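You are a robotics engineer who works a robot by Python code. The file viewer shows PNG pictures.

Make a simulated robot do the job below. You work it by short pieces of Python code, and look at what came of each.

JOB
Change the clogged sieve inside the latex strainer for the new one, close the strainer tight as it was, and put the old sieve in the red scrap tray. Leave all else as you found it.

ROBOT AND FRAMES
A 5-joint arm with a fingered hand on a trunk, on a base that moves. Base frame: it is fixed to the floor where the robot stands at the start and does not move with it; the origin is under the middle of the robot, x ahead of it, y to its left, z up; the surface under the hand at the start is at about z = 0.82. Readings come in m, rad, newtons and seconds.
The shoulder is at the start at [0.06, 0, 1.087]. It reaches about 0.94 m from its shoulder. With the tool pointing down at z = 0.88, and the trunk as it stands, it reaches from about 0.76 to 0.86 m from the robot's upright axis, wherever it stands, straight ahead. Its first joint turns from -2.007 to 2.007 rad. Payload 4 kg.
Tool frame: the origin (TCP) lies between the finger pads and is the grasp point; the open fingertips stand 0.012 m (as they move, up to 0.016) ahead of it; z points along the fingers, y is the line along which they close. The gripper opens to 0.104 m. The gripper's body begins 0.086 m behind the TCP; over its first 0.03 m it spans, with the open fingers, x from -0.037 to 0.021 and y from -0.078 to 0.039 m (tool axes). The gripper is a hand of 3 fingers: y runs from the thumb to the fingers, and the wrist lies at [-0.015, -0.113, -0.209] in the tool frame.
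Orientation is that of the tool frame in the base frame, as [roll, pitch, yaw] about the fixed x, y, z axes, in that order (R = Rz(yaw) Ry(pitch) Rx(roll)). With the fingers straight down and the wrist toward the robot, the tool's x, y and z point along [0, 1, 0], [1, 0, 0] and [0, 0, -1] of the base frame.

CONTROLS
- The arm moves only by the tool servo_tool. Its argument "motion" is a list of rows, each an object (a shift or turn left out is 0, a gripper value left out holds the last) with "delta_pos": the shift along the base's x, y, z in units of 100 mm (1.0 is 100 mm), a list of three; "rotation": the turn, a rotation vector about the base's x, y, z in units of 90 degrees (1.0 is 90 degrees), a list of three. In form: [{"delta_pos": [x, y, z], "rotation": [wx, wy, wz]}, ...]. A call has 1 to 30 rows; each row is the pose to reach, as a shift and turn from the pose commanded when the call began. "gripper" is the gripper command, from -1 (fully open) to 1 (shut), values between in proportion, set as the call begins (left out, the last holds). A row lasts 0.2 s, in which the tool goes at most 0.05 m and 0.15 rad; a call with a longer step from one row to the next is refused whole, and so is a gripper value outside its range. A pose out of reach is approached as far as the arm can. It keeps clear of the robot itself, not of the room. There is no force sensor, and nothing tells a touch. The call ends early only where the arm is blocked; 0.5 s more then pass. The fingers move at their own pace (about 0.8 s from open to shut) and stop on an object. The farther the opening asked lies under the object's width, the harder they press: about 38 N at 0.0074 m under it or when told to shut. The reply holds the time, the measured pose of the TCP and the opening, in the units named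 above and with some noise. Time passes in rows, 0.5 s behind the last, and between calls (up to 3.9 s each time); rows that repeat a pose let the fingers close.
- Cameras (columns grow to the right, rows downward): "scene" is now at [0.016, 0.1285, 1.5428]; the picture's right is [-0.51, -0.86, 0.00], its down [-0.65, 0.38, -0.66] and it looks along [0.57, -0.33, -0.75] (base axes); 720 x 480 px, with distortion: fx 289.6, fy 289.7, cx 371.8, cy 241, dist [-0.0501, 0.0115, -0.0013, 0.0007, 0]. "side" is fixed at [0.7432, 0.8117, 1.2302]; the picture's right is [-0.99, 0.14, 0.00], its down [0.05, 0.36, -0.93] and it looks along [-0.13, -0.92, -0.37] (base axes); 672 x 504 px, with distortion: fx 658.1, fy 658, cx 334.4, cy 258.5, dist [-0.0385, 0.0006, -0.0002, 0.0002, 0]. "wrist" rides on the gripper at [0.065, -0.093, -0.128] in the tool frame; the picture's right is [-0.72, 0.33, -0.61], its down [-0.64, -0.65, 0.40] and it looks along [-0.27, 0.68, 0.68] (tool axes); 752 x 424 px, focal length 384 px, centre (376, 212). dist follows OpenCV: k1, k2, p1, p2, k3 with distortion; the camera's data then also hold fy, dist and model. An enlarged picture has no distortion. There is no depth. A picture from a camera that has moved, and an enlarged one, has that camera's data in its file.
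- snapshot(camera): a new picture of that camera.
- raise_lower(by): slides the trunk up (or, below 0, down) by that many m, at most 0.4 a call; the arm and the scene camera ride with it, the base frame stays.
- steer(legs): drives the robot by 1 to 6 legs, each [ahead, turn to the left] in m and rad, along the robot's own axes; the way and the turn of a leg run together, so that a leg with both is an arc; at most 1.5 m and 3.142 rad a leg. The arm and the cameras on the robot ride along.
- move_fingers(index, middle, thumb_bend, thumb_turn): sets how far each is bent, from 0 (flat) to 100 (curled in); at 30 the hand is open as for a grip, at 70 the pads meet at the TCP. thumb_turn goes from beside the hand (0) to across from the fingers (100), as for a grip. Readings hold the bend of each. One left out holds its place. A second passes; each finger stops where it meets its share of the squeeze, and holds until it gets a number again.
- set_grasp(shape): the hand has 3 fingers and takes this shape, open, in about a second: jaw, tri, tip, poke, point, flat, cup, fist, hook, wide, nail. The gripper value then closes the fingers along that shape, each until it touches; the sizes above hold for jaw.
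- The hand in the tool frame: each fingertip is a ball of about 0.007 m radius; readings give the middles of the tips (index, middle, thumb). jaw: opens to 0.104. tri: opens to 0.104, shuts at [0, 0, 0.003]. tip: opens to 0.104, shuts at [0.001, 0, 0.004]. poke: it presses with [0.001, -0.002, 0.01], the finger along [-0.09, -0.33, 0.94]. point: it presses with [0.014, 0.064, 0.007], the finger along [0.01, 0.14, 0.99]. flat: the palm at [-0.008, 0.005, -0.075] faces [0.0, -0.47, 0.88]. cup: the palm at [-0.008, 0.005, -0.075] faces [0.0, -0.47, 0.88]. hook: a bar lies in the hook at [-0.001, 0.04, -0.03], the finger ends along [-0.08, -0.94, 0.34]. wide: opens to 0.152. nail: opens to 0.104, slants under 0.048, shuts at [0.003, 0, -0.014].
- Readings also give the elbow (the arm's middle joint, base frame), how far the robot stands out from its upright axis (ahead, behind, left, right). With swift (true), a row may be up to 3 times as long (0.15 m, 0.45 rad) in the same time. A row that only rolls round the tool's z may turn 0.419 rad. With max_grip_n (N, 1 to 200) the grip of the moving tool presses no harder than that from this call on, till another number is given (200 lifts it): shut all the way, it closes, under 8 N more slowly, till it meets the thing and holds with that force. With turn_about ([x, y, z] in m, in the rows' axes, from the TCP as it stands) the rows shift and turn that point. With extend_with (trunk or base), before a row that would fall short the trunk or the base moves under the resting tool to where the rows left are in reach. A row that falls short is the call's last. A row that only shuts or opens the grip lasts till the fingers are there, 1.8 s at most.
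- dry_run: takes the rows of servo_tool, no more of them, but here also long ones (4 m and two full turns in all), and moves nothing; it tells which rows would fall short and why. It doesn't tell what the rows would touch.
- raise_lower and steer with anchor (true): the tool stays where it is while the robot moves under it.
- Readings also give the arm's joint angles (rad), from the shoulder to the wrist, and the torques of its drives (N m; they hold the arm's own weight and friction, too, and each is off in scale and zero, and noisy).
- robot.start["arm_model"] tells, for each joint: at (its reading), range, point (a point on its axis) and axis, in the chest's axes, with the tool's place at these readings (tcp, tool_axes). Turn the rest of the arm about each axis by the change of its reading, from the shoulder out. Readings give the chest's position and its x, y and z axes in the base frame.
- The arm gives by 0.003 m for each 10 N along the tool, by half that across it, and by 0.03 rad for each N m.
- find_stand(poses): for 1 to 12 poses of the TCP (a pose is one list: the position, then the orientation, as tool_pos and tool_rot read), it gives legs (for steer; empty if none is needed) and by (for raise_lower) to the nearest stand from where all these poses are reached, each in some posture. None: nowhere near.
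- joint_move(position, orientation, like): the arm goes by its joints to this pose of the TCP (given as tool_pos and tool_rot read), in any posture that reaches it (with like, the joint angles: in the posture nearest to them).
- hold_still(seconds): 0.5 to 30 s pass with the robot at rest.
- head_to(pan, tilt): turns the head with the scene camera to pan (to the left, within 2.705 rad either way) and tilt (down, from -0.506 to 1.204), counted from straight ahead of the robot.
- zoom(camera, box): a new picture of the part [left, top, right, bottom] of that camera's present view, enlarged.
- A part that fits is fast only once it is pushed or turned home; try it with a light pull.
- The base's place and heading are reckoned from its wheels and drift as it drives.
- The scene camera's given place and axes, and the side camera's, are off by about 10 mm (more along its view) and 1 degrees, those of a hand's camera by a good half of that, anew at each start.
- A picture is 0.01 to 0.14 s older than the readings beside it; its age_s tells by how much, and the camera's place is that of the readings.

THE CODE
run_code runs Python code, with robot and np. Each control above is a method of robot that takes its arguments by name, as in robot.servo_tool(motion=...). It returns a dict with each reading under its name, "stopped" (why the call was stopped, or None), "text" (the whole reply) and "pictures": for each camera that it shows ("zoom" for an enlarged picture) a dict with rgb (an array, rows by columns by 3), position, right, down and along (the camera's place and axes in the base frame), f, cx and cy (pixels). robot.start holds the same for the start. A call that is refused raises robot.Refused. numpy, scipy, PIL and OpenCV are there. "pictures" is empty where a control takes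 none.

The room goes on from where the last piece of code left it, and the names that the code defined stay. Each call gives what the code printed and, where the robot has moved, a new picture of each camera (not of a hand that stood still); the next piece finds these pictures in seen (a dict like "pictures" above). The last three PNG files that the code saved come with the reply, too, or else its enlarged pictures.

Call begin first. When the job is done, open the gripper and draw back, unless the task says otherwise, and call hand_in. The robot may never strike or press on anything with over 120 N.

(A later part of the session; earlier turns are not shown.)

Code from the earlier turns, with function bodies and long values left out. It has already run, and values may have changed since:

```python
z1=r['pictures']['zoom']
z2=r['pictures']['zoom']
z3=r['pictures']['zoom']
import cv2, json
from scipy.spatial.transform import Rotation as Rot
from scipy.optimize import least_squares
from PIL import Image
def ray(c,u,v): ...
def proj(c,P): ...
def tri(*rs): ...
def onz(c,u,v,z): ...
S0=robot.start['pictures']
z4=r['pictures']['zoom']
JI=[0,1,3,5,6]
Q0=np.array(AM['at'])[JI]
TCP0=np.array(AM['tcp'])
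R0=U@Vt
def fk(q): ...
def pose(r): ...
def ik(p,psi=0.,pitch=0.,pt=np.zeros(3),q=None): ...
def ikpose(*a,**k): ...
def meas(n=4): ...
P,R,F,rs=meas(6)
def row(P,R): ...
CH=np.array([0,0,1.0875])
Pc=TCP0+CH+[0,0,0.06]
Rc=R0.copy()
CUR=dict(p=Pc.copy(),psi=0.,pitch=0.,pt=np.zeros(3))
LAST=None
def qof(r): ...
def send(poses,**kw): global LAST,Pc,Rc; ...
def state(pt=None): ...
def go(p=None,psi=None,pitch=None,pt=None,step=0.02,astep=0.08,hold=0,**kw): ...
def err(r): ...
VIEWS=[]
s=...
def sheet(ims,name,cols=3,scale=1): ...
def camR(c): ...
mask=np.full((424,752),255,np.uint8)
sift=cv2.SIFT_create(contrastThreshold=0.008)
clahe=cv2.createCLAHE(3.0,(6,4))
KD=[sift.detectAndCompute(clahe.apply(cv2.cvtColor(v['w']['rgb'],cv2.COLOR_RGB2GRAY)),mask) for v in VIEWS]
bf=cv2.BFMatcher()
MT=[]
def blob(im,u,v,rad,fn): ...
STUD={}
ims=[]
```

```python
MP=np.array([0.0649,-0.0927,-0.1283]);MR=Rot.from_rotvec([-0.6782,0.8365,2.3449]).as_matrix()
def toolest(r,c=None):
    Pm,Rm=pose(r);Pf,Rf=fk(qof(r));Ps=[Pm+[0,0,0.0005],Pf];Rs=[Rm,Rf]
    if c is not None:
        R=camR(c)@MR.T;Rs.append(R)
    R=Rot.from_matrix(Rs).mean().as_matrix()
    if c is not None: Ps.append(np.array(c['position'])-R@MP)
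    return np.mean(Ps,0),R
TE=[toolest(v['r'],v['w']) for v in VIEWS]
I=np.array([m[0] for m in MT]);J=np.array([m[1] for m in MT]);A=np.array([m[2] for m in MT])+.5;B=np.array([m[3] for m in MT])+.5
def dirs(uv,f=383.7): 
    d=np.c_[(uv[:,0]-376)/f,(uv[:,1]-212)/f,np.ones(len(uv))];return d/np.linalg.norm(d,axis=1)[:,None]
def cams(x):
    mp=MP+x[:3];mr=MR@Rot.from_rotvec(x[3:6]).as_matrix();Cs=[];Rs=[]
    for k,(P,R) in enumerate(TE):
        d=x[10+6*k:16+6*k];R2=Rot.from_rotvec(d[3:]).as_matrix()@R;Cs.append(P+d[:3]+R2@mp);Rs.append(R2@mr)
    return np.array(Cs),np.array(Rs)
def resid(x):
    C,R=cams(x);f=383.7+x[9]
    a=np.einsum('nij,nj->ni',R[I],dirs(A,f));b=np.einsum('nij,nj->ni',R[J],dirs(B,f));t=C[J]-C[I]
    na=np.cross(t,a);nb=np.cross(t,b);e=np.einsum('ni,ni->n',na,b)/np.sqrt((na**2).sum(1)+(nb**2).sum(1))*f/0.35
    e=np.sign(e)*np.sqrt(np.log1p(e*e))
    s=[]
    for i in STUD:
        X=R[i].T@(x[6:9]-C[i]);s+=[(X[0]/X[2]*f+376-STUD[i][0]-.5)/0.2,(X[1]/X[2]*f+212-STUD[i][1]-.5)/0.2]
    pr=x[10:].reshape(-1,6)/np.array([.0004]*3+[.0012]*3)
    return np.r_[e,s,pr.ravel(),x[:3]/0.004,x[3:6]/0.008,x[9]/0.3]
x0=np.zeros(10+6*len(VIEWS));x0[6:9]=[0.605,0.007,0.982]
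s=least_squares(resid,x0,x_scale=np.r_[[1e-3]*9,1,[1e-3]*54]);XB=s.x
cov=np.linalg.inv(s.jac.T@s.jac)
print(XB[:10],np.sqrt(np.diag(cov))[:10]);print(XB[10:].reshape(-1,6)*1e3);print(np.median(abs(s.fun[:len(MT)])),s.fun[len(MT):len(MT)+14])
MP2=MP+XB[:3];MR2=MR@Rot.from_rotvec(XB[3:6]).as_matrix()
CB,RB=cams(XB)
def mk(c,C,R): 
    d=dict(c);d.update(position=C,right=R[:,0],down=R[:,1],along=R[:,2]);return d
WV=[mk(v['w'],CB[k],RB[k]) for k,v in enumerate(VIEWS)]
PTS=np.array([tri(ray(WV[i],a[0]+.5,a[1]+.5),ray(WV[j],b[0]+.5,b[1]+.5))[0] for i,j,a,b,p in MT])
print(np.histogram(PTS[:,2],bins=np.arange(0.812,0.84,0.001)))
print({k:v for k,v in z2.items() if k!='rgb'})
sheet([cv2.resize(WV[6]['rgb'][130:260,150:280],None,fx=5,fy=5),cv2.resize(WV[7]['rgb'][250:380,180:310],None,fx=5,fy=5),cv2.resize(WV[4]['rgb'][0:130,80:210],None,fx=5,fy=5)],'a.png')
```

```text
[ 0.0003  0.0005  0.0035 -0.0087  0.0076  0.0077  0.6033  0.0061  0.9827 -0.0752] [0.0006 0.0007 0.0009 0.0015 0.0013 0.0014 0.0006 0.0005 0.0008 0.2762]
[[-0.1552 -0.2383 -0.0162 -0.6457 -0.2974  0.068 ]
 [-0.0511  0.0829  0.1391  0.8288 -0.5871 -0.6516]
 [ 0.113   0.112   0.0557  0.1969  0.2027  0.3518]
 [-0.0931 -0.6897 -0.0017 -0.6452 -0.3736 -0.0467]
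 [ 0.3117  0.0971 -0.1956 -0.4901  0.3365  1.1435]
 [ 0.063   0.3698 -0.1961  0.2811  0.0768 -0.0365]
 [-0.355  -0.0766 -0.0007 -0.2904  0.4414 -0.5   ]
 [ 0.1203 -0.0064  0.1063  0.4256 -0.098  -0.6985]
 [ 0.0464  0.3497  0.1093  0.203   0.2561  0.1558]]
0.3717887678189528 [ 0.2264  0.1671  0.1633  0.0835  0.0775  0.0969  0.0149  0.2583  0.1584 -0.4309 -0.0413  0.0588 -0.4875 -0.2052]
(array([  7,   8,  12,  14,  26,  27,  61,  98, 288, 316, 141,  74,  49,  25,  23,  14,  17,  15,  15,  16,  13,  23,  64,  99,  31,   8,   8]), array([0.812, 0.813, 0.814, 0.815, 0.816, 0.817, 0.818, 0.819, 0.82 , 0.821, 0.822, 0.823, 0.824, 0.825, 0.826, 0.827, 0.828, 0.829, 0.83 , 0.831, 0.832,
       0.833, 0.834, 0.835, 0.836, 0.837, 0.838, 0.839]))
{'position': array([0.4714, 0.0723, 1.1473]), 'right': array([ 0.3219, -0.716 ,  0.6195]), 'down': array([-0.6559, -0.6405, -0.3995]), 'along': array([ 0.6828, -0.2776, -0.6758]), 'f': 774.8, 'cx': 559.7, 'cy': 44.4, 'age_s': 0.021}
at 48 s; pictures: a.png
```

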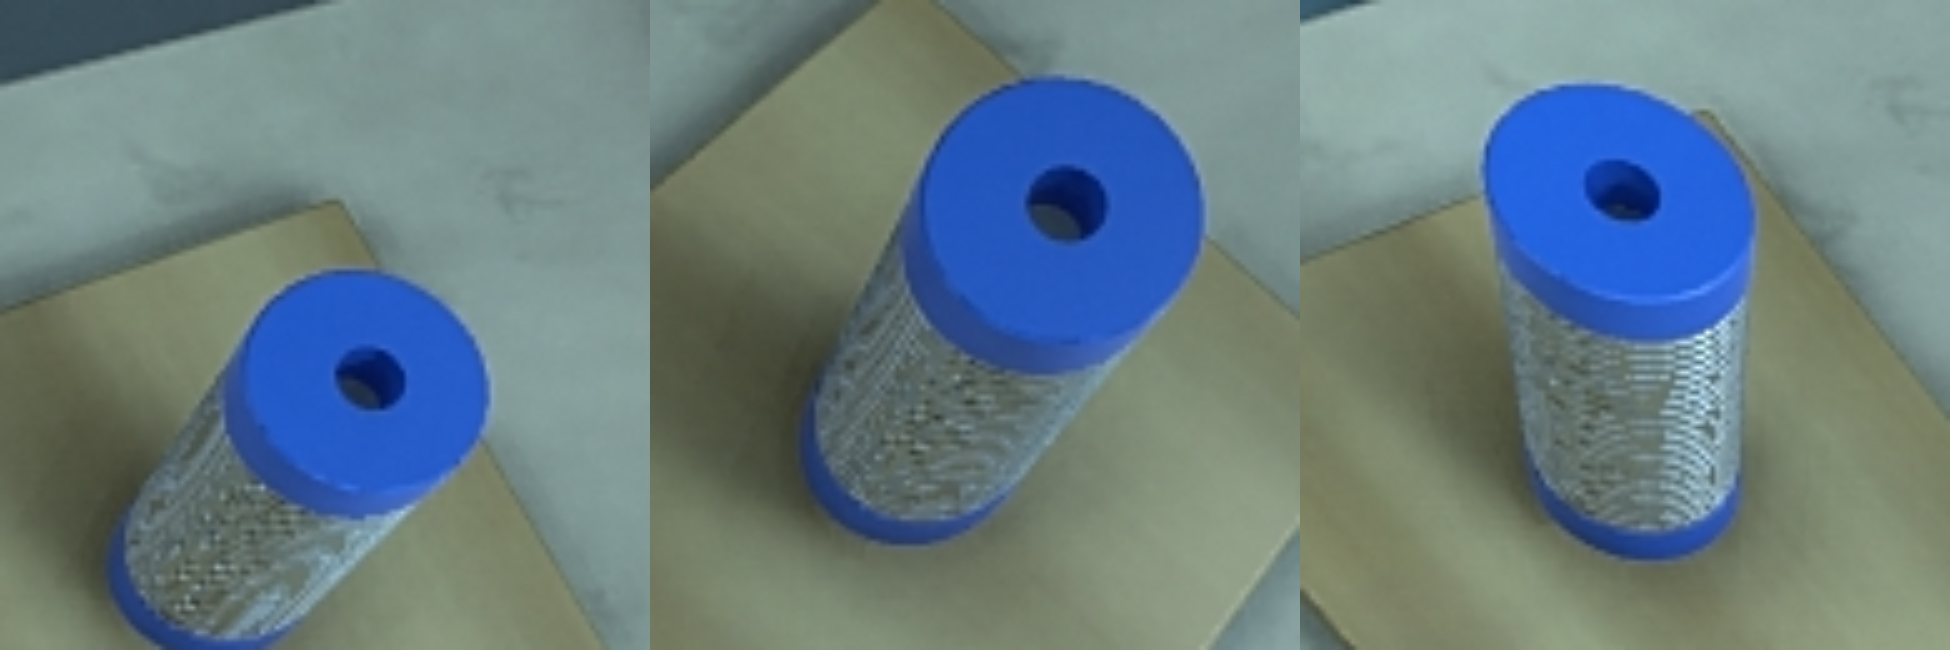

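```python
STUDP=XB[6:9].copy()
SV,e=tri(ray(WV[6],224,205.8),ray(WV[7],263.4,290.6),ray(WV[4],144.4,37.8));print('sieve top',SV,e)
def crop(c,P,rad=20,k=8,mark=True):
    u,v=proj(c,P)[0];x0,y0=int(u)-rad,int(v)-rad
    im=cv2.copyMakeBorder(c['rgb'],200,200,200,200,cv2.BORDER_CONSTANT)[y0+200:y0+200+2*rad,x0+200:x0+200+2*rad]
    im=cv2.resize(im,None,fx=k,fy=k,interpolation=cv2.INTER_CUBIC)
    if mark: cv2.drawMarker(im,(int((u-x0)*k),int((v-y0)*k)),(255,0,0),markerSize=10)
    return im,(x0,y0)
cands=dict(pn=[0.5443,0.0793,0.835],pf=[0.654,0.0866,0.835],b1=[0.708,0.2959,0.83],b2=[0.6011,0.3128,0.83],b3=[0.5838,0.2074,0.83],b4=[0.691,0.1898,0.83])
# corners from the calibrated wrist views
for n,(k,u,v,z) in dict(pn=(0,106,336,.835),pf=(0,188,234,.835),pn8=(8,68,379,.835),pf8=(8,134,246,.835),pr8=(8,286,408,.835),prf8=(8,300,291,.835)).items(): print(n,onz(WV[k],u,v,z))
print('board',tri(ray(WV[6],150+338/5,130+200/5),ray(WV[4],80+(1710-1300)/5,110/5)))
ims=[];
for n in ['b1','b2','b3','b4']:
    for k in [4,6,7]:
        im,o=crop(WV[k],np.array(cands[n])+[0,-0.005,0],25,6);ims.append(im);print(n,k,o)
sheet(ims,'a.png',6)
```

```text
sieve top [0.6472 0.2391 0.9222] [np.float64(0.00014393225695910841), np.float64(4.2538006808160465e-05), np.float64(0.00011143275497163264)]
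pn [0.5469 0.0781 0.835 ]
pf [0.6545 0.0833 0.835 ]
pn8 [0.5464 0.0775 0.835 ]
pf8 [0.6521 0.0828 0.835 ]
pr8 [ 0.5547 -0.0694  0.835 ]
prf8 [ 0.6606 -0.0641  0.835 ]
board (array([0.711 , 0.2845, 0.8281]), [np.float64(0.0002571633307935142), np.float64(0.0002571633307935794)])
b1 4 (128, -8)
b1 6 (186, 139)
b1 7 (197, 217)
b2 4 (4, 38)
b2 6 (55, 183)
b2 7 (73, 318)
b3 4 (98, 145)
b3 6 (127, 304)
b3 7 (199, 426)
b4 4 (203, 86)
b4 6 (244, 237)
b4 7 (294, 300)
at 48 s; pictures: a.png
```

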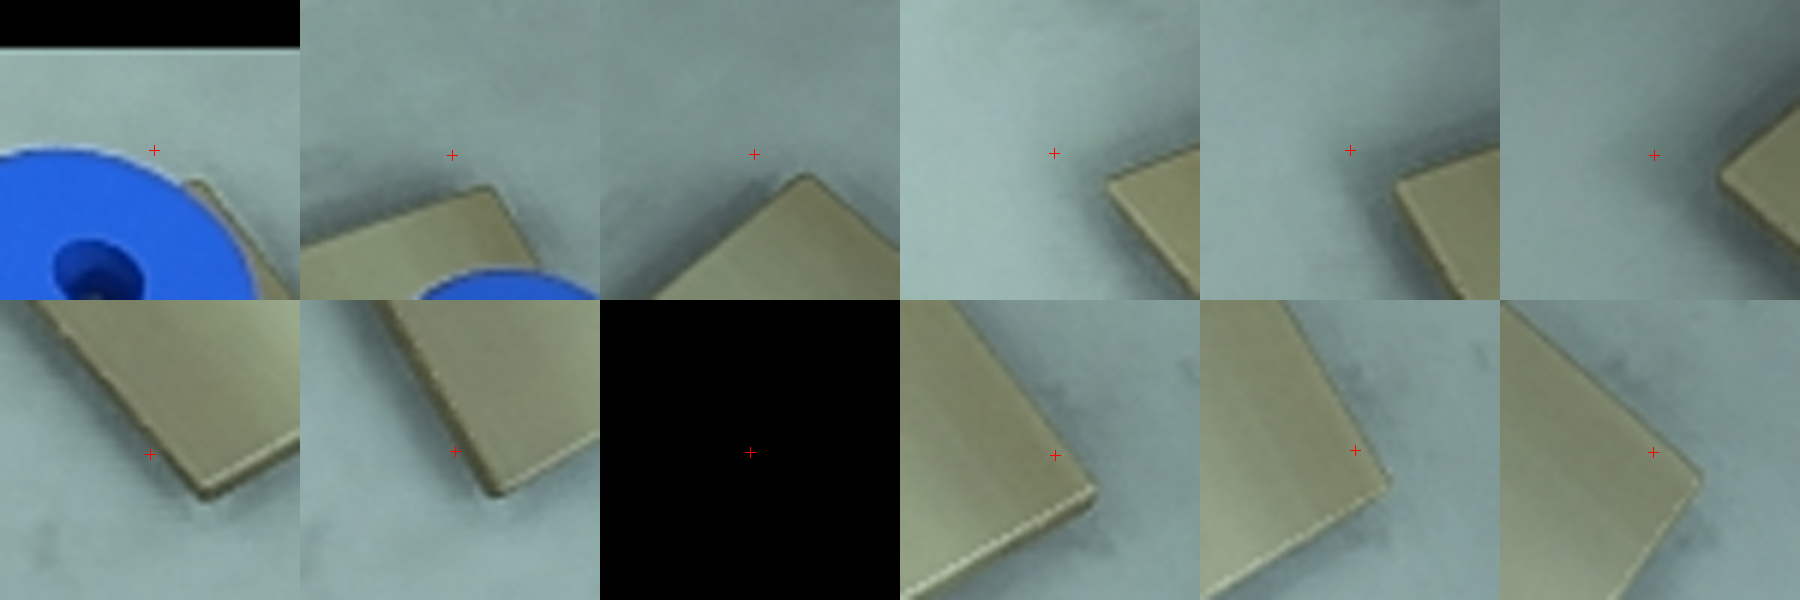

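```python
BP={}
for n,L in dict(b1=[(4,128,-8,200,180),(6,186,139,188,187),(7,197,217,207,174)],b2=[(4,4,38,210,181),(6,55,183,197,184),(7,73,318,221,175)],b3=[(4,98,145,204,188),(6,127,304,198,187)],b4=[(4,203,86,196,186),(6,244,237,190,181),(7,294,300,203,179)]).items():
    BP[n],e=tri(*[ray(WV[k],x+u/6,y+v/6) for k,x,y,u,v in L]);print(n,BP[n],np.array(e))
obs=[(z4,(343,131),STUDP,.3),(z3,(326,63.5),SV,.3),(z3,(135,436),BP['b1'],1),(z3,(516,440),BP['b2'],1),(z3,(489,232),BP['b3'],1),(z3,(159,228),BP['b4'],1),(z1,(480,428),np.array([0.5466,0.0778,0.835]),1.5),(z1,(232,452),np.array([0.6535,0.083,0.835]),1.5)]
SC0=np.array(S0['side']['position']);SR0=camR(S0['side'])
def rs(x):
    R=SR0@Rot.from_rotvec(x[3:]).as_matrix();o=[]
    for c,uv,P,sg in obs:
        O,d=ray(mk(c,SC0+x[:3],R),*uv);o+=list(np.cross(P-O,d)/0.001/sg)
    return np.r_[o,x[:3]/0.012,x[3:]/0.02]
s=least_squares(rs,np.zeros(6));print(s.x,s.fun)
SC=SC0+s.x[:3];SR=SR0@Rot.from_rotvec(s.x[3:]).as_matrix()
def side(c): return mk(c,SC,SR)
def szoom(P,half=0.03):
    c=side(S0['side']);c=dict(c);u,v=proj(c,P)[0];d=(np.array(P)-SC)@SR[:,2];h=half/d*658
    return side(robot.zoom(camera='side',box=[int(round(u-h*4/3)),int(round(v-h)),int(round(u+h*4/3)),int(round(v+h))])['pictures']['zoom'])
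def wcam(c,r=None):
    P,R=toolest(r or LAST,c);return mk(c,P+R@MP2,R@MR2)
def wzoom(P,half=0.03):
    Pt,Rt=toolest(LAST);c=mk(VIEWS[0]['w'],Pt+Rt@MP2,Rt@MR2);u,v=proj(c,P)[0];d=(np.array(P)-c['position'])@c['along'];h=half/d*384
    b=[max(0,int(u-h*1.77)),max(0,int(v-h)),min(752,int(u+h*1.77)),min(424,int(v+h))]
    return wcam(robot.zoom(camera='wrist',box=b)['pictures']['zoom'])
def circ(C,r,n=72,R=np.eye(3)):
    a=np.linspace(0,2*np.pi,n+1);return np.array(C)+(np.c_[r*np.cos(a),r*np.sin(a),0*a])@R.T
def draw(c,curves,im=None,col=(255,255,0)):
    im=np.ascontiguousarray(c['rgb']).copy() if im is None else im
    for P in curves:
        cv2.polylines(im,[np.round((proj(c,P)-.5)*16).astype(np.int32)],False,col,1,cv2.LINE_AA,4)
    return im
AXS=STUDP[:2].copy()
def ax(z): return np.r_[AXS,z]
def zon(c,u,v,xy,off=0):
    # height at which the pixel's ray passes the axis xy, off metres nearer to the camera
    o,d=ray(c,u,v);h=d[:2]/np.linalg.norm(d[:2]);t=((np.array(xy)-o[:2])@h-off)/np.linalg.norm(d[:2]);p=o+d*t
    return p[2],(p[:2]-xy)@np.array([h[1],-h[0]])
c=side(z4)
for n,(u,v,off) in dict(nut_far=(343,98,-.019),nut_near=(343,184,.019),nut_bot=(343,262,.0195),l=(190,185,0),r=(497,185,0),neckl=(232,300,0),neckr=(451,300,0),necktop=(343,287,.014),neckbot=(343,397,.014),sh=(340,429,.025),sh2=(340,472,.028),cl=(123,420,0),cr=(557,420,0)).items(): print(n,np.array(zon(c,u,v,AXS,off)))
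c=side(z1)
for n,(u,v,off) in dict(gtop=(320,231,.029),gbot=(320,243,.029),bodybot=(320,357,.028),foot=(320,387,.028)).items(): print(n,np.array(zon(c,u,v,AXS,off)))
c=side(z3)
for n,(u,v,off) in dict(l=(271,75,0),r=(382,75,0),hl=(310,64,0),hr=(342,64,0),cap=(325,125,.016),bcap=(324,324,.016),bot=(324,355,.016)).items(): print('sieve',n,np.array(zon(c,u,v,SV[:2],off)))
NUT0s=szoom(ax(0.972),0.025);NUT0w=wzoom(ax(0.975),0.028)
ims=[]
go([0.603,0.006,1.04],0,0,hold=1)
for sh in ['jaw','tri','tip']:
    robot.set_grasp(shape=sh)
    r=go(hold=5,gripper=0.23);print(sh,r['opening'],r['fingertips'],r['bend'])
    ims.append(szoom(Pc+[0,0,0.01],0.05)['rgb'])
robot.set_grasp(shape='jaw')
sheet(ims,'a.png',3)
sheet([NUT0s['rgb'],NUT0w['rgb']],'b.png',2)
```

```text
b1 [0.7091 0.2836 0.831 ] [0.0002 0.0003 0.0002]
b2 [0.6025 0.3011 0.8311] [0.0004 0.0003 0.0002]
b3 [0.5855 0.1955 0.8258] [0.0001 0.0001]
b4 [0.6915 0.1772 0.8309] [0.0002 0.0005 0.0005]
[ 0.0006 -0.0096  0.0038 -0.0018 -0.0001  0.0071] [ 0.142   0.02   -0.1426  0.3516  0.0302 -0.1634  0.2412 -0.4388  0.5439  0.7507 -0.1119 -0.124  -3.615   1.3304 -0.5754  0.1458 -0.5472  0.8293  0.7945
 -0.1551 -0.111   0.5936 -0.4389  0.6567  0.0462 -0.8001  0.3208 -0.0904 -0.0075  0.3542]
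nut_far [0.9812 0.    ]
nut_near [0.9817 0.0001]
nut_bot [0.9717 0.0001]
l [ 0.9756 -0.0194]
r [0.9757 0.0196]
neckl [ 0.9601 -0.0141]
neckr [0.9602 0.014 ]
necktop [0.9665 0.0002]
neckbot [0.9519 0.0002]
sh [ 0.9515 -0.0001]
sh2 [ 0.9469 -0.0001]
cl [ 0.944  -0.0281]
cr [0.9442 0.0278]
gtop [ 0.9117 -0.0008]
gbot [ 0.9061 -0.0008]
bodybot [ 0.8508 -0.0005]
foot [ 0.836  -0.0005]
sieve l [ 0.9184 -0.0161]
sieve r [0.9186 0.0165]
sieve hl [ 0.9219 -0.0046]
sieve hr [0.922  0.0047]
sieve cap [ 0.9107 -0.0002]
sieve bcap [ 0.8425 -0.0003]
sieve bot [ 0.8313 -0.0002]
jaw 0.0408 [[0.0062, 0.027, 0.0029], [-0.0106, 0.0267, 0.0042], [0.0004, -0.0274, 0.0023]] [55.0, 55.0, 53.0, 100.0]
tri 0.0404 [[0.0084, 0.0263, 0.0042], [-0.0087, 0.0274, 0.0044], [0.0005, -0.0282, 0.0032]] [55.0, 55.0, 54.0, 100.0]
tip 0.0412 [[-0.0001, 0.0275, 0.0032], [-0.0092, -0.004, -0.0473], [0.0, -0.0278, 0.0033]] [54.0, 93.0, 55.0, 100.0]
at 63 s; pictures: scene, wrist, side, b.png
```

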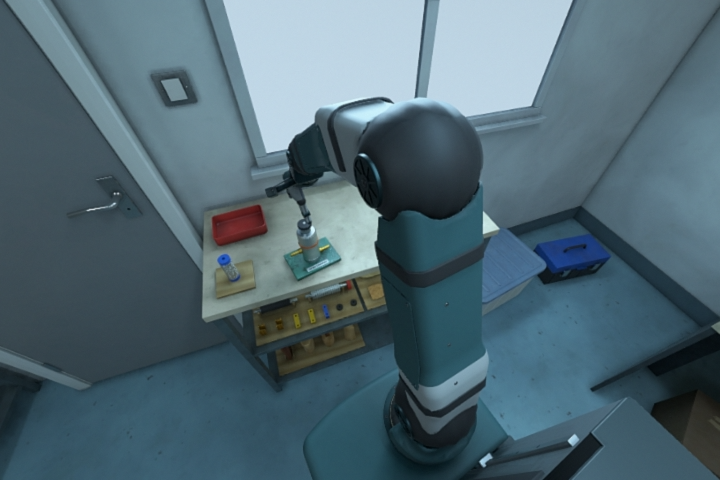

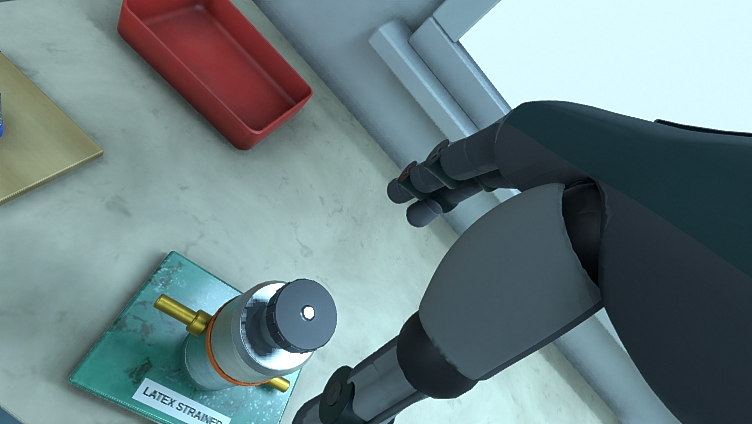

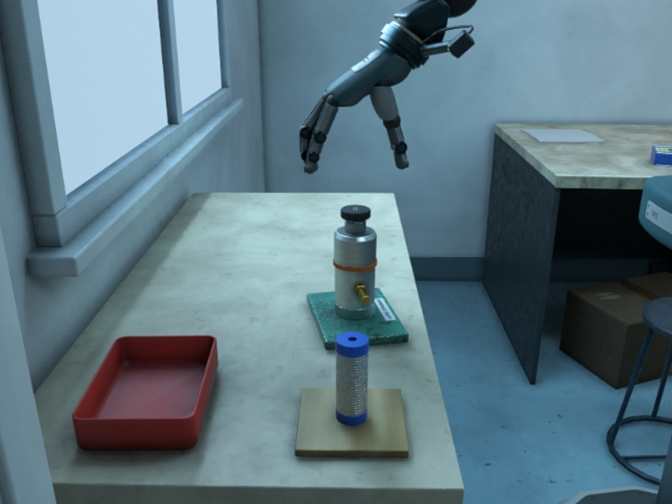

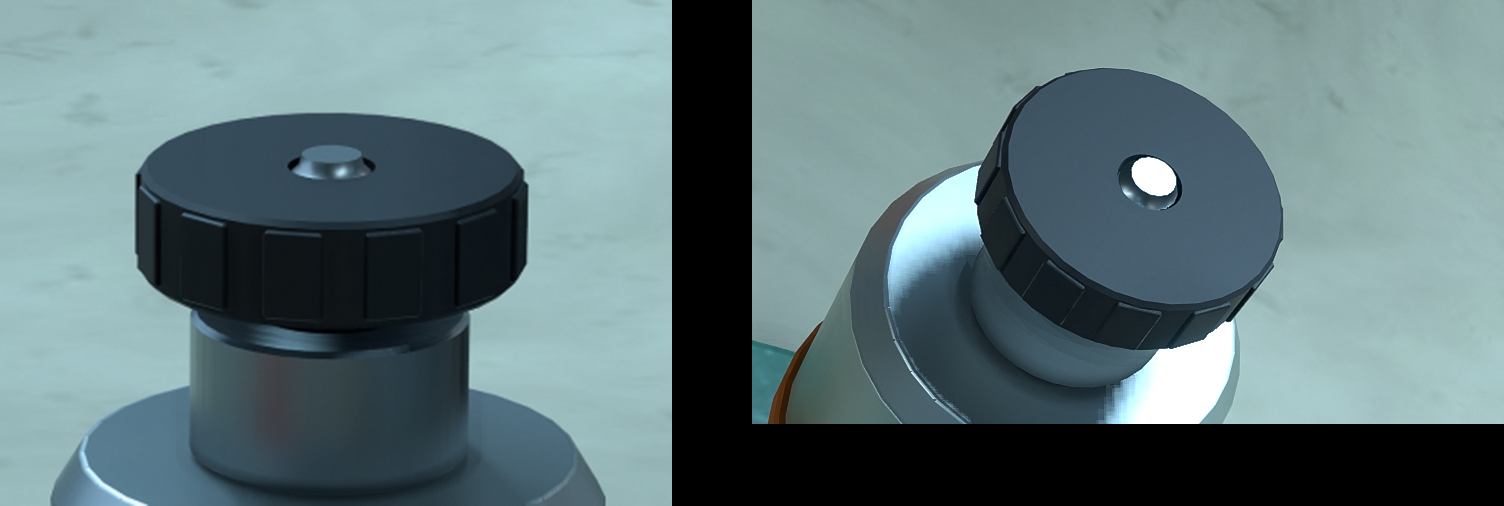

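View /workdir/runs/start0/a.png

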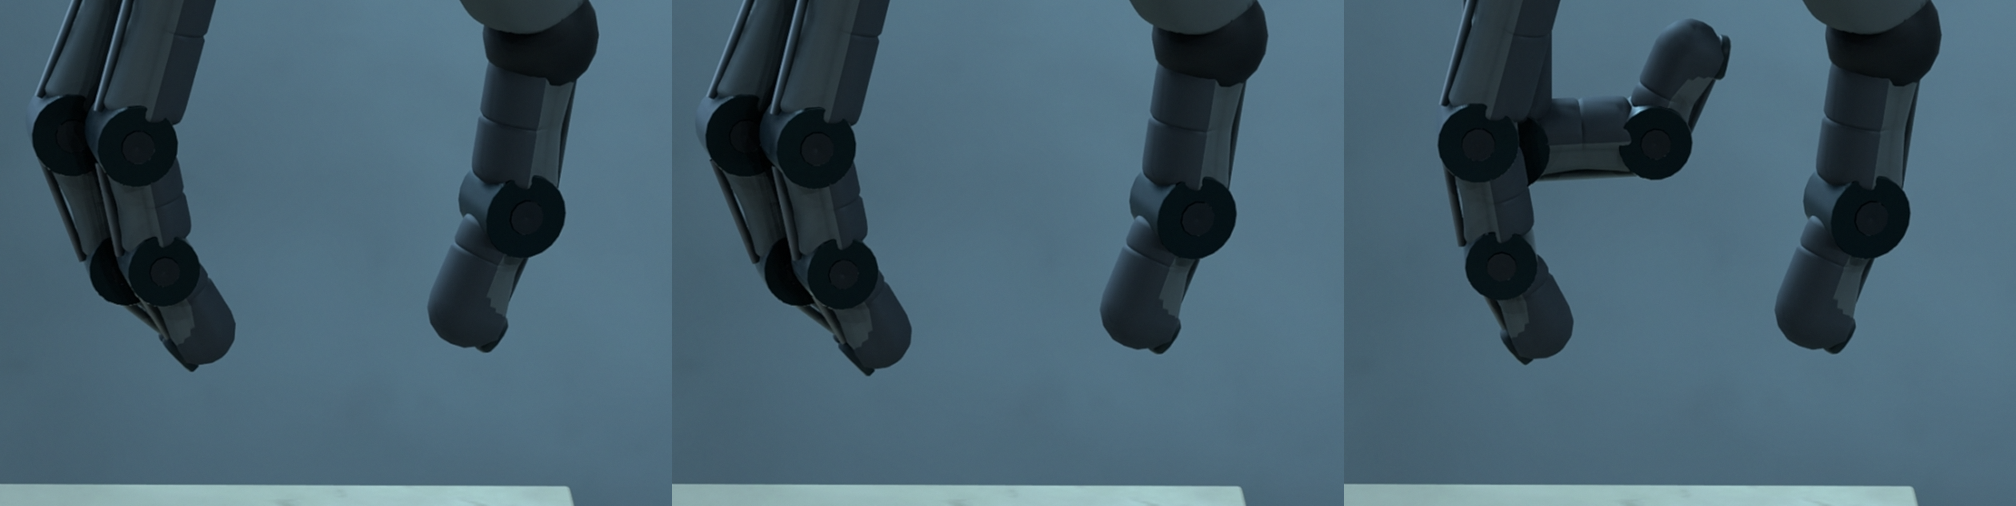

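```python
def gv(o): return float(np.clip(1-2*o/0.104,-1,1))
PTB=np.array([0,0,0.0035])
def tips(r):
    P,R=toolest(r);return P+np.array(r['fingertips'])@R.T
robot.set_grasp(shape='tri')
r=go(ax(1.0),0,0,pt=PTB,hold=3,gripper=gv(0.06))
r=go(ax(0.9763),step=0.008,hold=2);print(err(r));print(tips(r)-ax(0.9763))
a=szoom(ax(0.975),0.035);
r=go(hold=8,gripper=1,max_grip_n=6);print(r['text']);print(err(r));T=tips(r)-ax(0.9763);print(T,np.linalg.norm(T[:,:2],axis=1))
b=szoom(ax(0.975),0.035);w=wzoom(ax(0.975),0.035)
sheet([a['rgb'],b['rgb'],w['rgb']],'a.png',3)
```

```text
fk-cmd [ 1.3 -0.4  0.5] [-2.  1.  2.] | meas-cmd [ 1.4  0.3 -0.7] [-3.  3.  5.]
[[ 0.0385  0.0074 -0.0004]
 [ 0.038  -0.0089 -0.0001]
 [-0.0372  0.0002  0.0006]]
time: 71.3
tool_pos: [0.6047, 0.0063, 0.9792]
tool_rot: [-3.139, 0.003, 1.557]
opening: 0.0295
shape: tri
bend: [59.0, 59.0, 57.0, 100.0]
fingertips: [[0.0085, 0.0208, 0.0044], [-0.0083, 0.0205, 0.004], [0.0007, -0.0266, 0.0026]]
joint angles: [0.017, 0.319, 0.0, 1.981, 0.0, 0.197, -0.003]
joint torques: [0.42, -12.94, -0.16, -6.48, 0.1, -0.73, 0.12]
elbow: [0.2015, -0.0027, 1.397]
joints allow a turn about the tool's z of: [0.0, 0.0]
trunk travel left (down, up): [-0.6, 0.39]
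robot x, y, heading: [-0.0013, 0.0028, -0.005]
stands out: [0.663, 0.286, 0.326, 0.326]
chest position: [-0.0006, 0.0009, 1.0878]
chest axes: [[1.0, 0.0, -0.0001], [0.0, 1.0, -0.0001], [0.0001, 0.0001, 1.0]]
head pan, tilt: [-0.529, 0.852]
fk-cmd [ 1.3 -0.4  0.5] [-2.  1.  2.] | meas-cmd [ 1.4  0.2 -0.6] [-3.  3.  3.]
[[ 0.0223  0.0081 -0.0008]
 [ 0.0217 -0.0087 -0.0003]
 [-0.0252  0.0009  0.0011]] [0.0237 0.0234 0.0252]
at 71 s; pictures: scene, wrist, side
```

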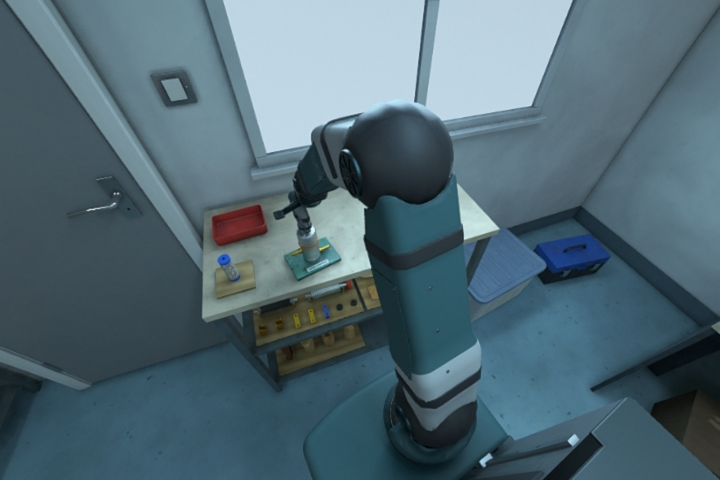

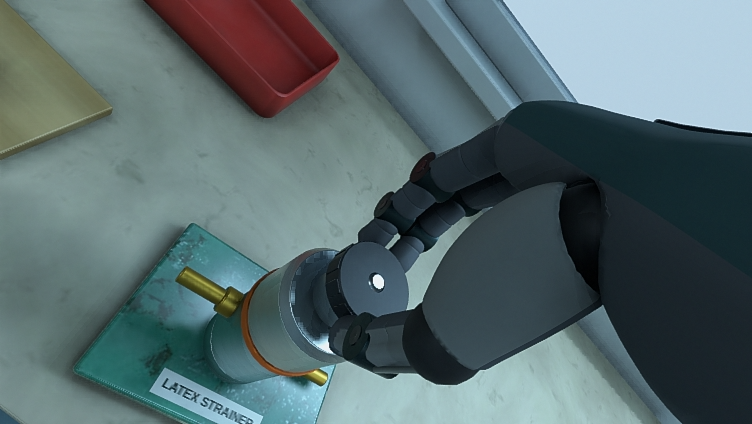

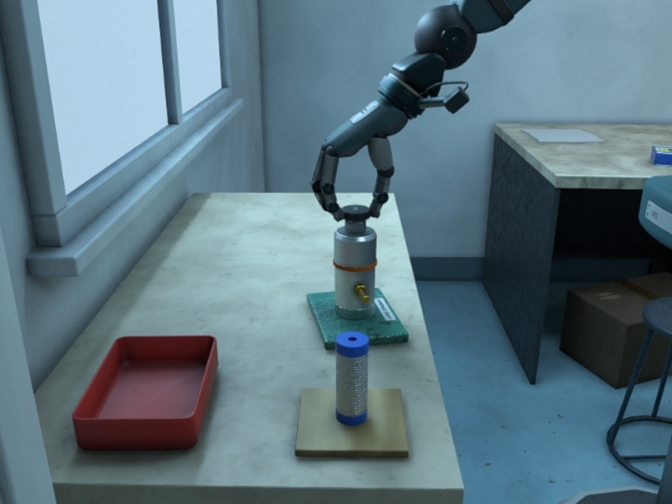

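View /workdir/runs/start0/a.png

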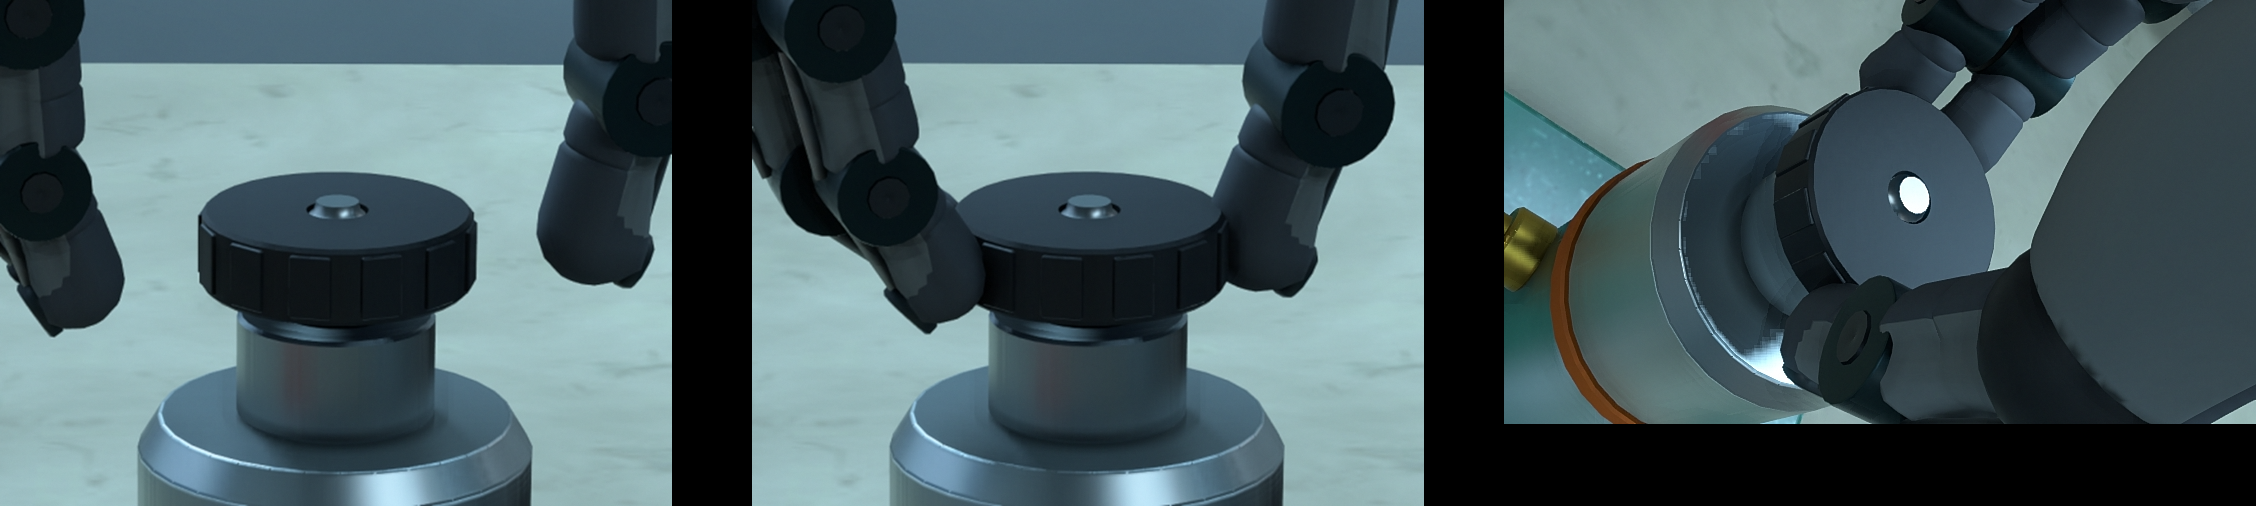

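```python
ZN=0.9763
BETA=np.arctan2(SC[1]-AXS[1],SC[0]-AXS[0])
def unwrap(c,dz=0,span=50,xy=None):
    xy=AXS if xy is None else xy
    a=BETA+np.radians(np.arange(-span,span+.01,0.25));z=np.arange(0.984,0.968,-0.0001)+dz
    AA,ZZ=np.meshgrid(a,z);P=np.c_[xy[0]+0.0194*np.cos(AA.ravel()),xy[1]+0.0194*np.sin(AA.ravel()),ZZ.ravel()]
    uv=(proj(c,P)-.5).astype(np.float32).reshape(len(z),len(a),2)
    return cv2.remap(c['rgb'],uv[...,0],uv[...,1],cv2.INTER_CUBIC)
def bright(im,g=4): return np.clip(im.astype(float)*g,0,255).astype(np.uint8)
PTB=np.array([0,-0.001,0.0035])
go(hold=3,gripper=gv(0.056))
r=go(ax(ZN),psi=-14,pt=PTB,hold=1)
r=go(hold=5,gripper=1,max_grip_n=25);T=tips(r)-ax(ZN);print(r['opening'],T,err(r),r['joint torques'])
U=[bright(unwrap(NUT0s))];U.append(bright(unwrap(szoom(ax(0.972),0.025))))
for ps in [-7,0,7,14]:
    r=go(psi=ps,astep=0.06,hold=1);T=tips(r)-ax(ZN);print(ps,r['opening'],np.round(np.degrees(np.arctan2(T[:,1],T[:,0])),1),T[:,2],err(r),r['joint torques'])
    c=szoom(ax(0.972),0.025);U.append(bright(unwrap(c)))
sheet([np.vstack(U),c['rgb']],'a.png',2)
```

```text
0.029 [[ 0.0232  0.0021  0.0008]
 [ 0.0169 -0.0136 -0.0025]
 [-0.0229  0.0066  0.0007]] fk-cmd [ 0.7 -0.4  0.6] [-0.  3.  0.] | meas-cmd [ 0.2  0.4 -0.8] [-0.  4.  2.] [-0.34, -14.01, -0.47, -6.81, 0.1, -1.13, 0.2]
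-7 0.0268 [ 13.9 -37.3 166. ] [ 0.0005 -0.001   0.0007] fk-cmd [ 0.8 -0.5  0.6] [ 2. -3. -4.] | meas-cmd [ 0.6 -0.2 -0.5] [ 1. -2. -3.] [-0.5, -12.92, -0.37, -6.8, 0.09, -0.96, 0.14]
0 0.0263 [ 22.1 -30.2 173.4] [-0.0007 -0.0003  0.0002] fk-cmd [-0.  -0.1 -0. ] [ 3.  1. -5.] | meas-cmd [ 0.6 -0.1 -0.5] [ 2. -2. -3.] [-0.33, -12.88, -0.4, -7.14, 0.08, -1.13, 0.04]
7 0.0254 [  33.6  -15.6 -176.2] [-0.0009  0.0006  0.0007] fk-cmd [0.7 0.5 0.8] [ 5. -0. -6.] | meas-cmd [ 1.2  1.4 -0.1] [ 4.  2. -8.] [0.98, -13.78, -0.61, -6.49, 0.09, -0.99, -0.17]
14 0.0255 [  42.3   -8.2 -166.2] [-0.0014 -0.0001  0.0005] fk-cmd [ 0.   0.7 -0.1] [ 5. -2. -5.] | meas-cmd [ 0.1  0.9 -0.7] [ 4. -2. -5.] [0.75, -12.6, -0.3, -6.93, 0.06, -1.24, -0.08]
at 82 s; pictures: scene, wrist, side, a.png
```

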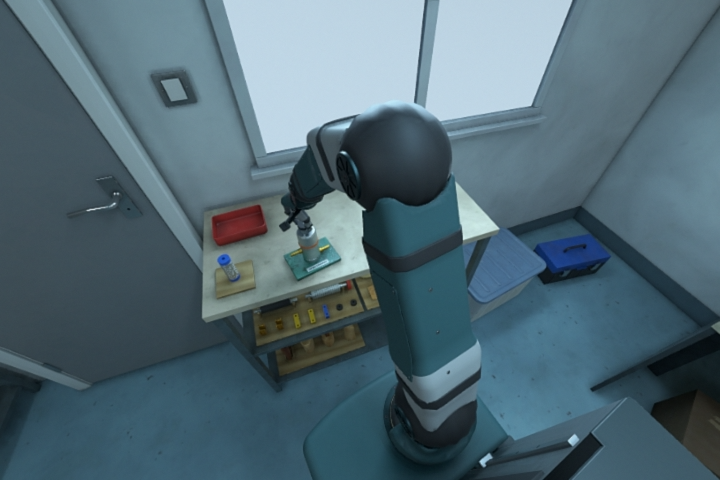

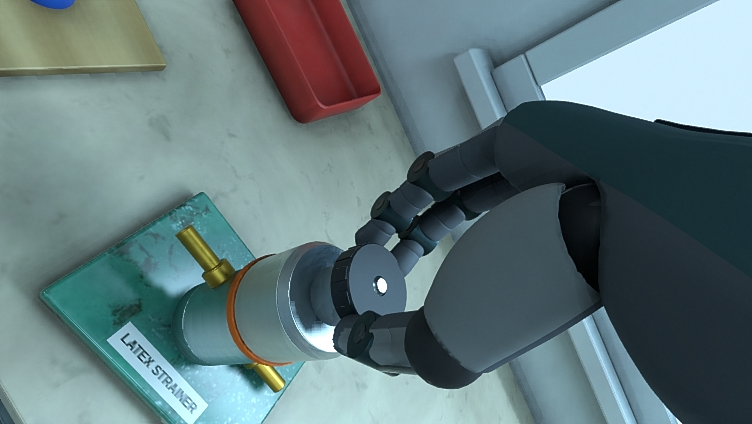

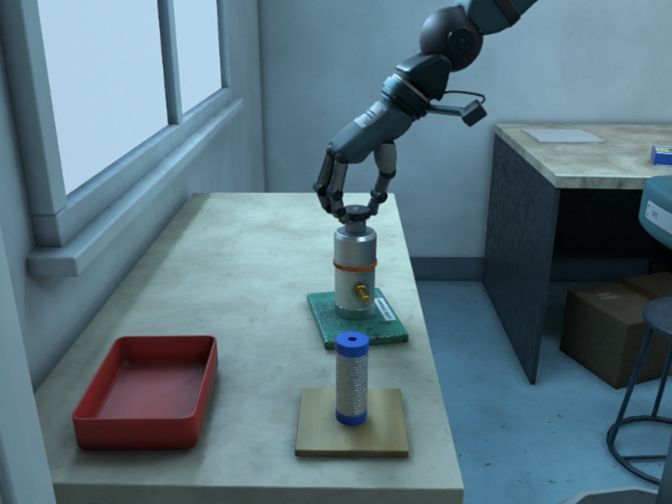

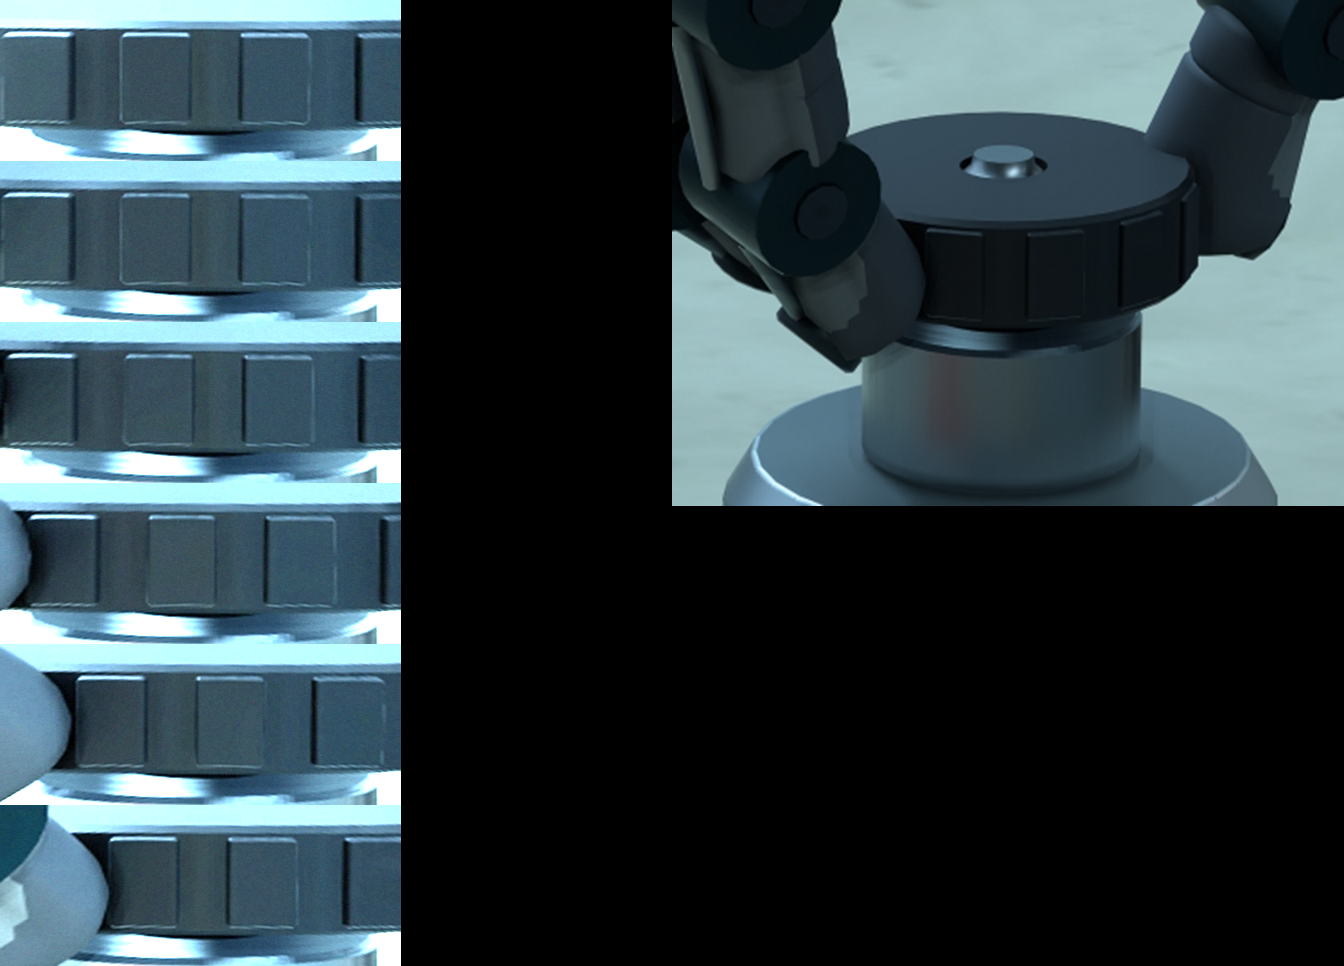

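```python
def topz(c):
    # far edge of the nut's top against the table
    out=[]
    for da in [-12,-6,0,6,12]:
        a=BETA+np.pi+np.radians(da);z=np.arange(1.003,0.978,-0.00002)
        P=np.c_[np.full(len(z),AXS[0]+0.0185*np.cos(a)),np.full(len(z),AXS[1]+0.0185*np.sin(a)),z]
        uv=(proj(c,P)-.5).astype(np.float32)
        g=cv2.remap(c['rgb'],uv[None,:,0],uv[None,:,1],cv2.INTER_LINEAR,borderMode=cv2.BORDER_REPLICATE)[0].astype(float).mean(1)
        from scipy.ndimage import gaussian_filter1d as gf
        d=gf(g,8,order=1);out.append(z[np.argmin(d)])
    return np.median(out)
TZ0=topz(NUT0s)
def phase(c,dz):
    u=unwrap(c,dz).astype(float).mean(2)
    a=np.arange(-50,50.01,.25);m=(a>=-24)&(a<36)
    from scipy.ndimage import gaussian_filter as gf
    u=gf(u,1)
    p=u[31:38].max(0)-u[42:52].mean(0)
    p=np.clip(p[m],0,np.percentile(p[m],70))
    return np.degrees(np.angle((p*np.exp(1j*np.radians(a[m]*12))).sum()))/12
PH0=phase(NUT0s,0)
def nut():
    c=szoom(ax(0.978),0.025);dz=topz(c)-TZ0
    return dz,(phase(c,dz)-PH0)%30,c
print(TZ0,PH0)
ANG=0;LOG=[]
def upd(guess):
    global ANG,DZ
    DZ,ph,c=nut();k=np.round((ANG+guess-ph)/30);new=ph+30*k;d=new-ANG;ANG=new;LOG.append((ANG,DZ));print('  turned %.1f total %.1f rise %.2f mm'%(d,ANG,DZ*1e3));return c
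go(hold=3,gripper=gv(0.052));c=upd(27)
def stroke(a,b,F=12,dz=0):
    go(ax(ZN+DZ),psi=a,astep=0.13,hold=0,gripper=gv(0.052))
    r=go(hold=4,gripper=1,max_grip_n=F)
    r=go(ax(ZN+DZ+dz),psi=b,astep=0.1,hold=0);T=tips(r)-ax(ZN+DZ)
    print('op',r['opening'],np.round(T[:,2]*1e3,1),err(r),r['joint torques'][-1],end='')
    go(hold=2,gripper=gv(0.052))
U=[bright(unwrap(c,DZ))]
for i in range(4):
    stroke(-17,17);c=upd(36);U.append(bright(unwrap(c,DZ)))
sheet([np.vstack(U),c['rgb']],'a.png',2)
```

```text
0.9814000000000982 -11.461640807222905
  turned 26.7 total 26.7 rise 0.10 mm
op 0.0285 [-2.8  2.1 -0.1] fk-cmd [1.2 0.6 0.2] [ 3. -4. -3.] | meas-cmd [ 1.8  0.9 -1.2] [ 4. -4. -3.] 0.15  turned 34.7 total 61.4 rise 0.16 mm
op 0.0303 [-1.   2.9  1.6] fk-cmd [0.2 0.5 1.2] [ 2. -7. -1.] | meas-cmd [-0.7  1.9  0.8] [ 3. -5.  1.] 0.09  turned 33.2 total 94.6 rise 0.28 mm
op 0.0287 [-1.1  2.7  1.9] fk-cmd [ 0.5 -0.7  1.5] [ 1. -6. -2.] | meas-cmd [-0.3  0.3  0.1] [-1. -3. -1.] 0.17  turned 32.0 total 126.6 rise 0.38 mm
op 0.0297 [-2.6  1.3  0.9] fk-cmd [0.2 0.4 0.5] [ 1. -3.  0.] | meas-cmd [-0.3  1.1 -0.8] [1. 1. 0.] 0.09  turned 36.1 total 162.6 rise 0.50 mm
at 114 s; pictures: scene, wrist, side, a.png
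```

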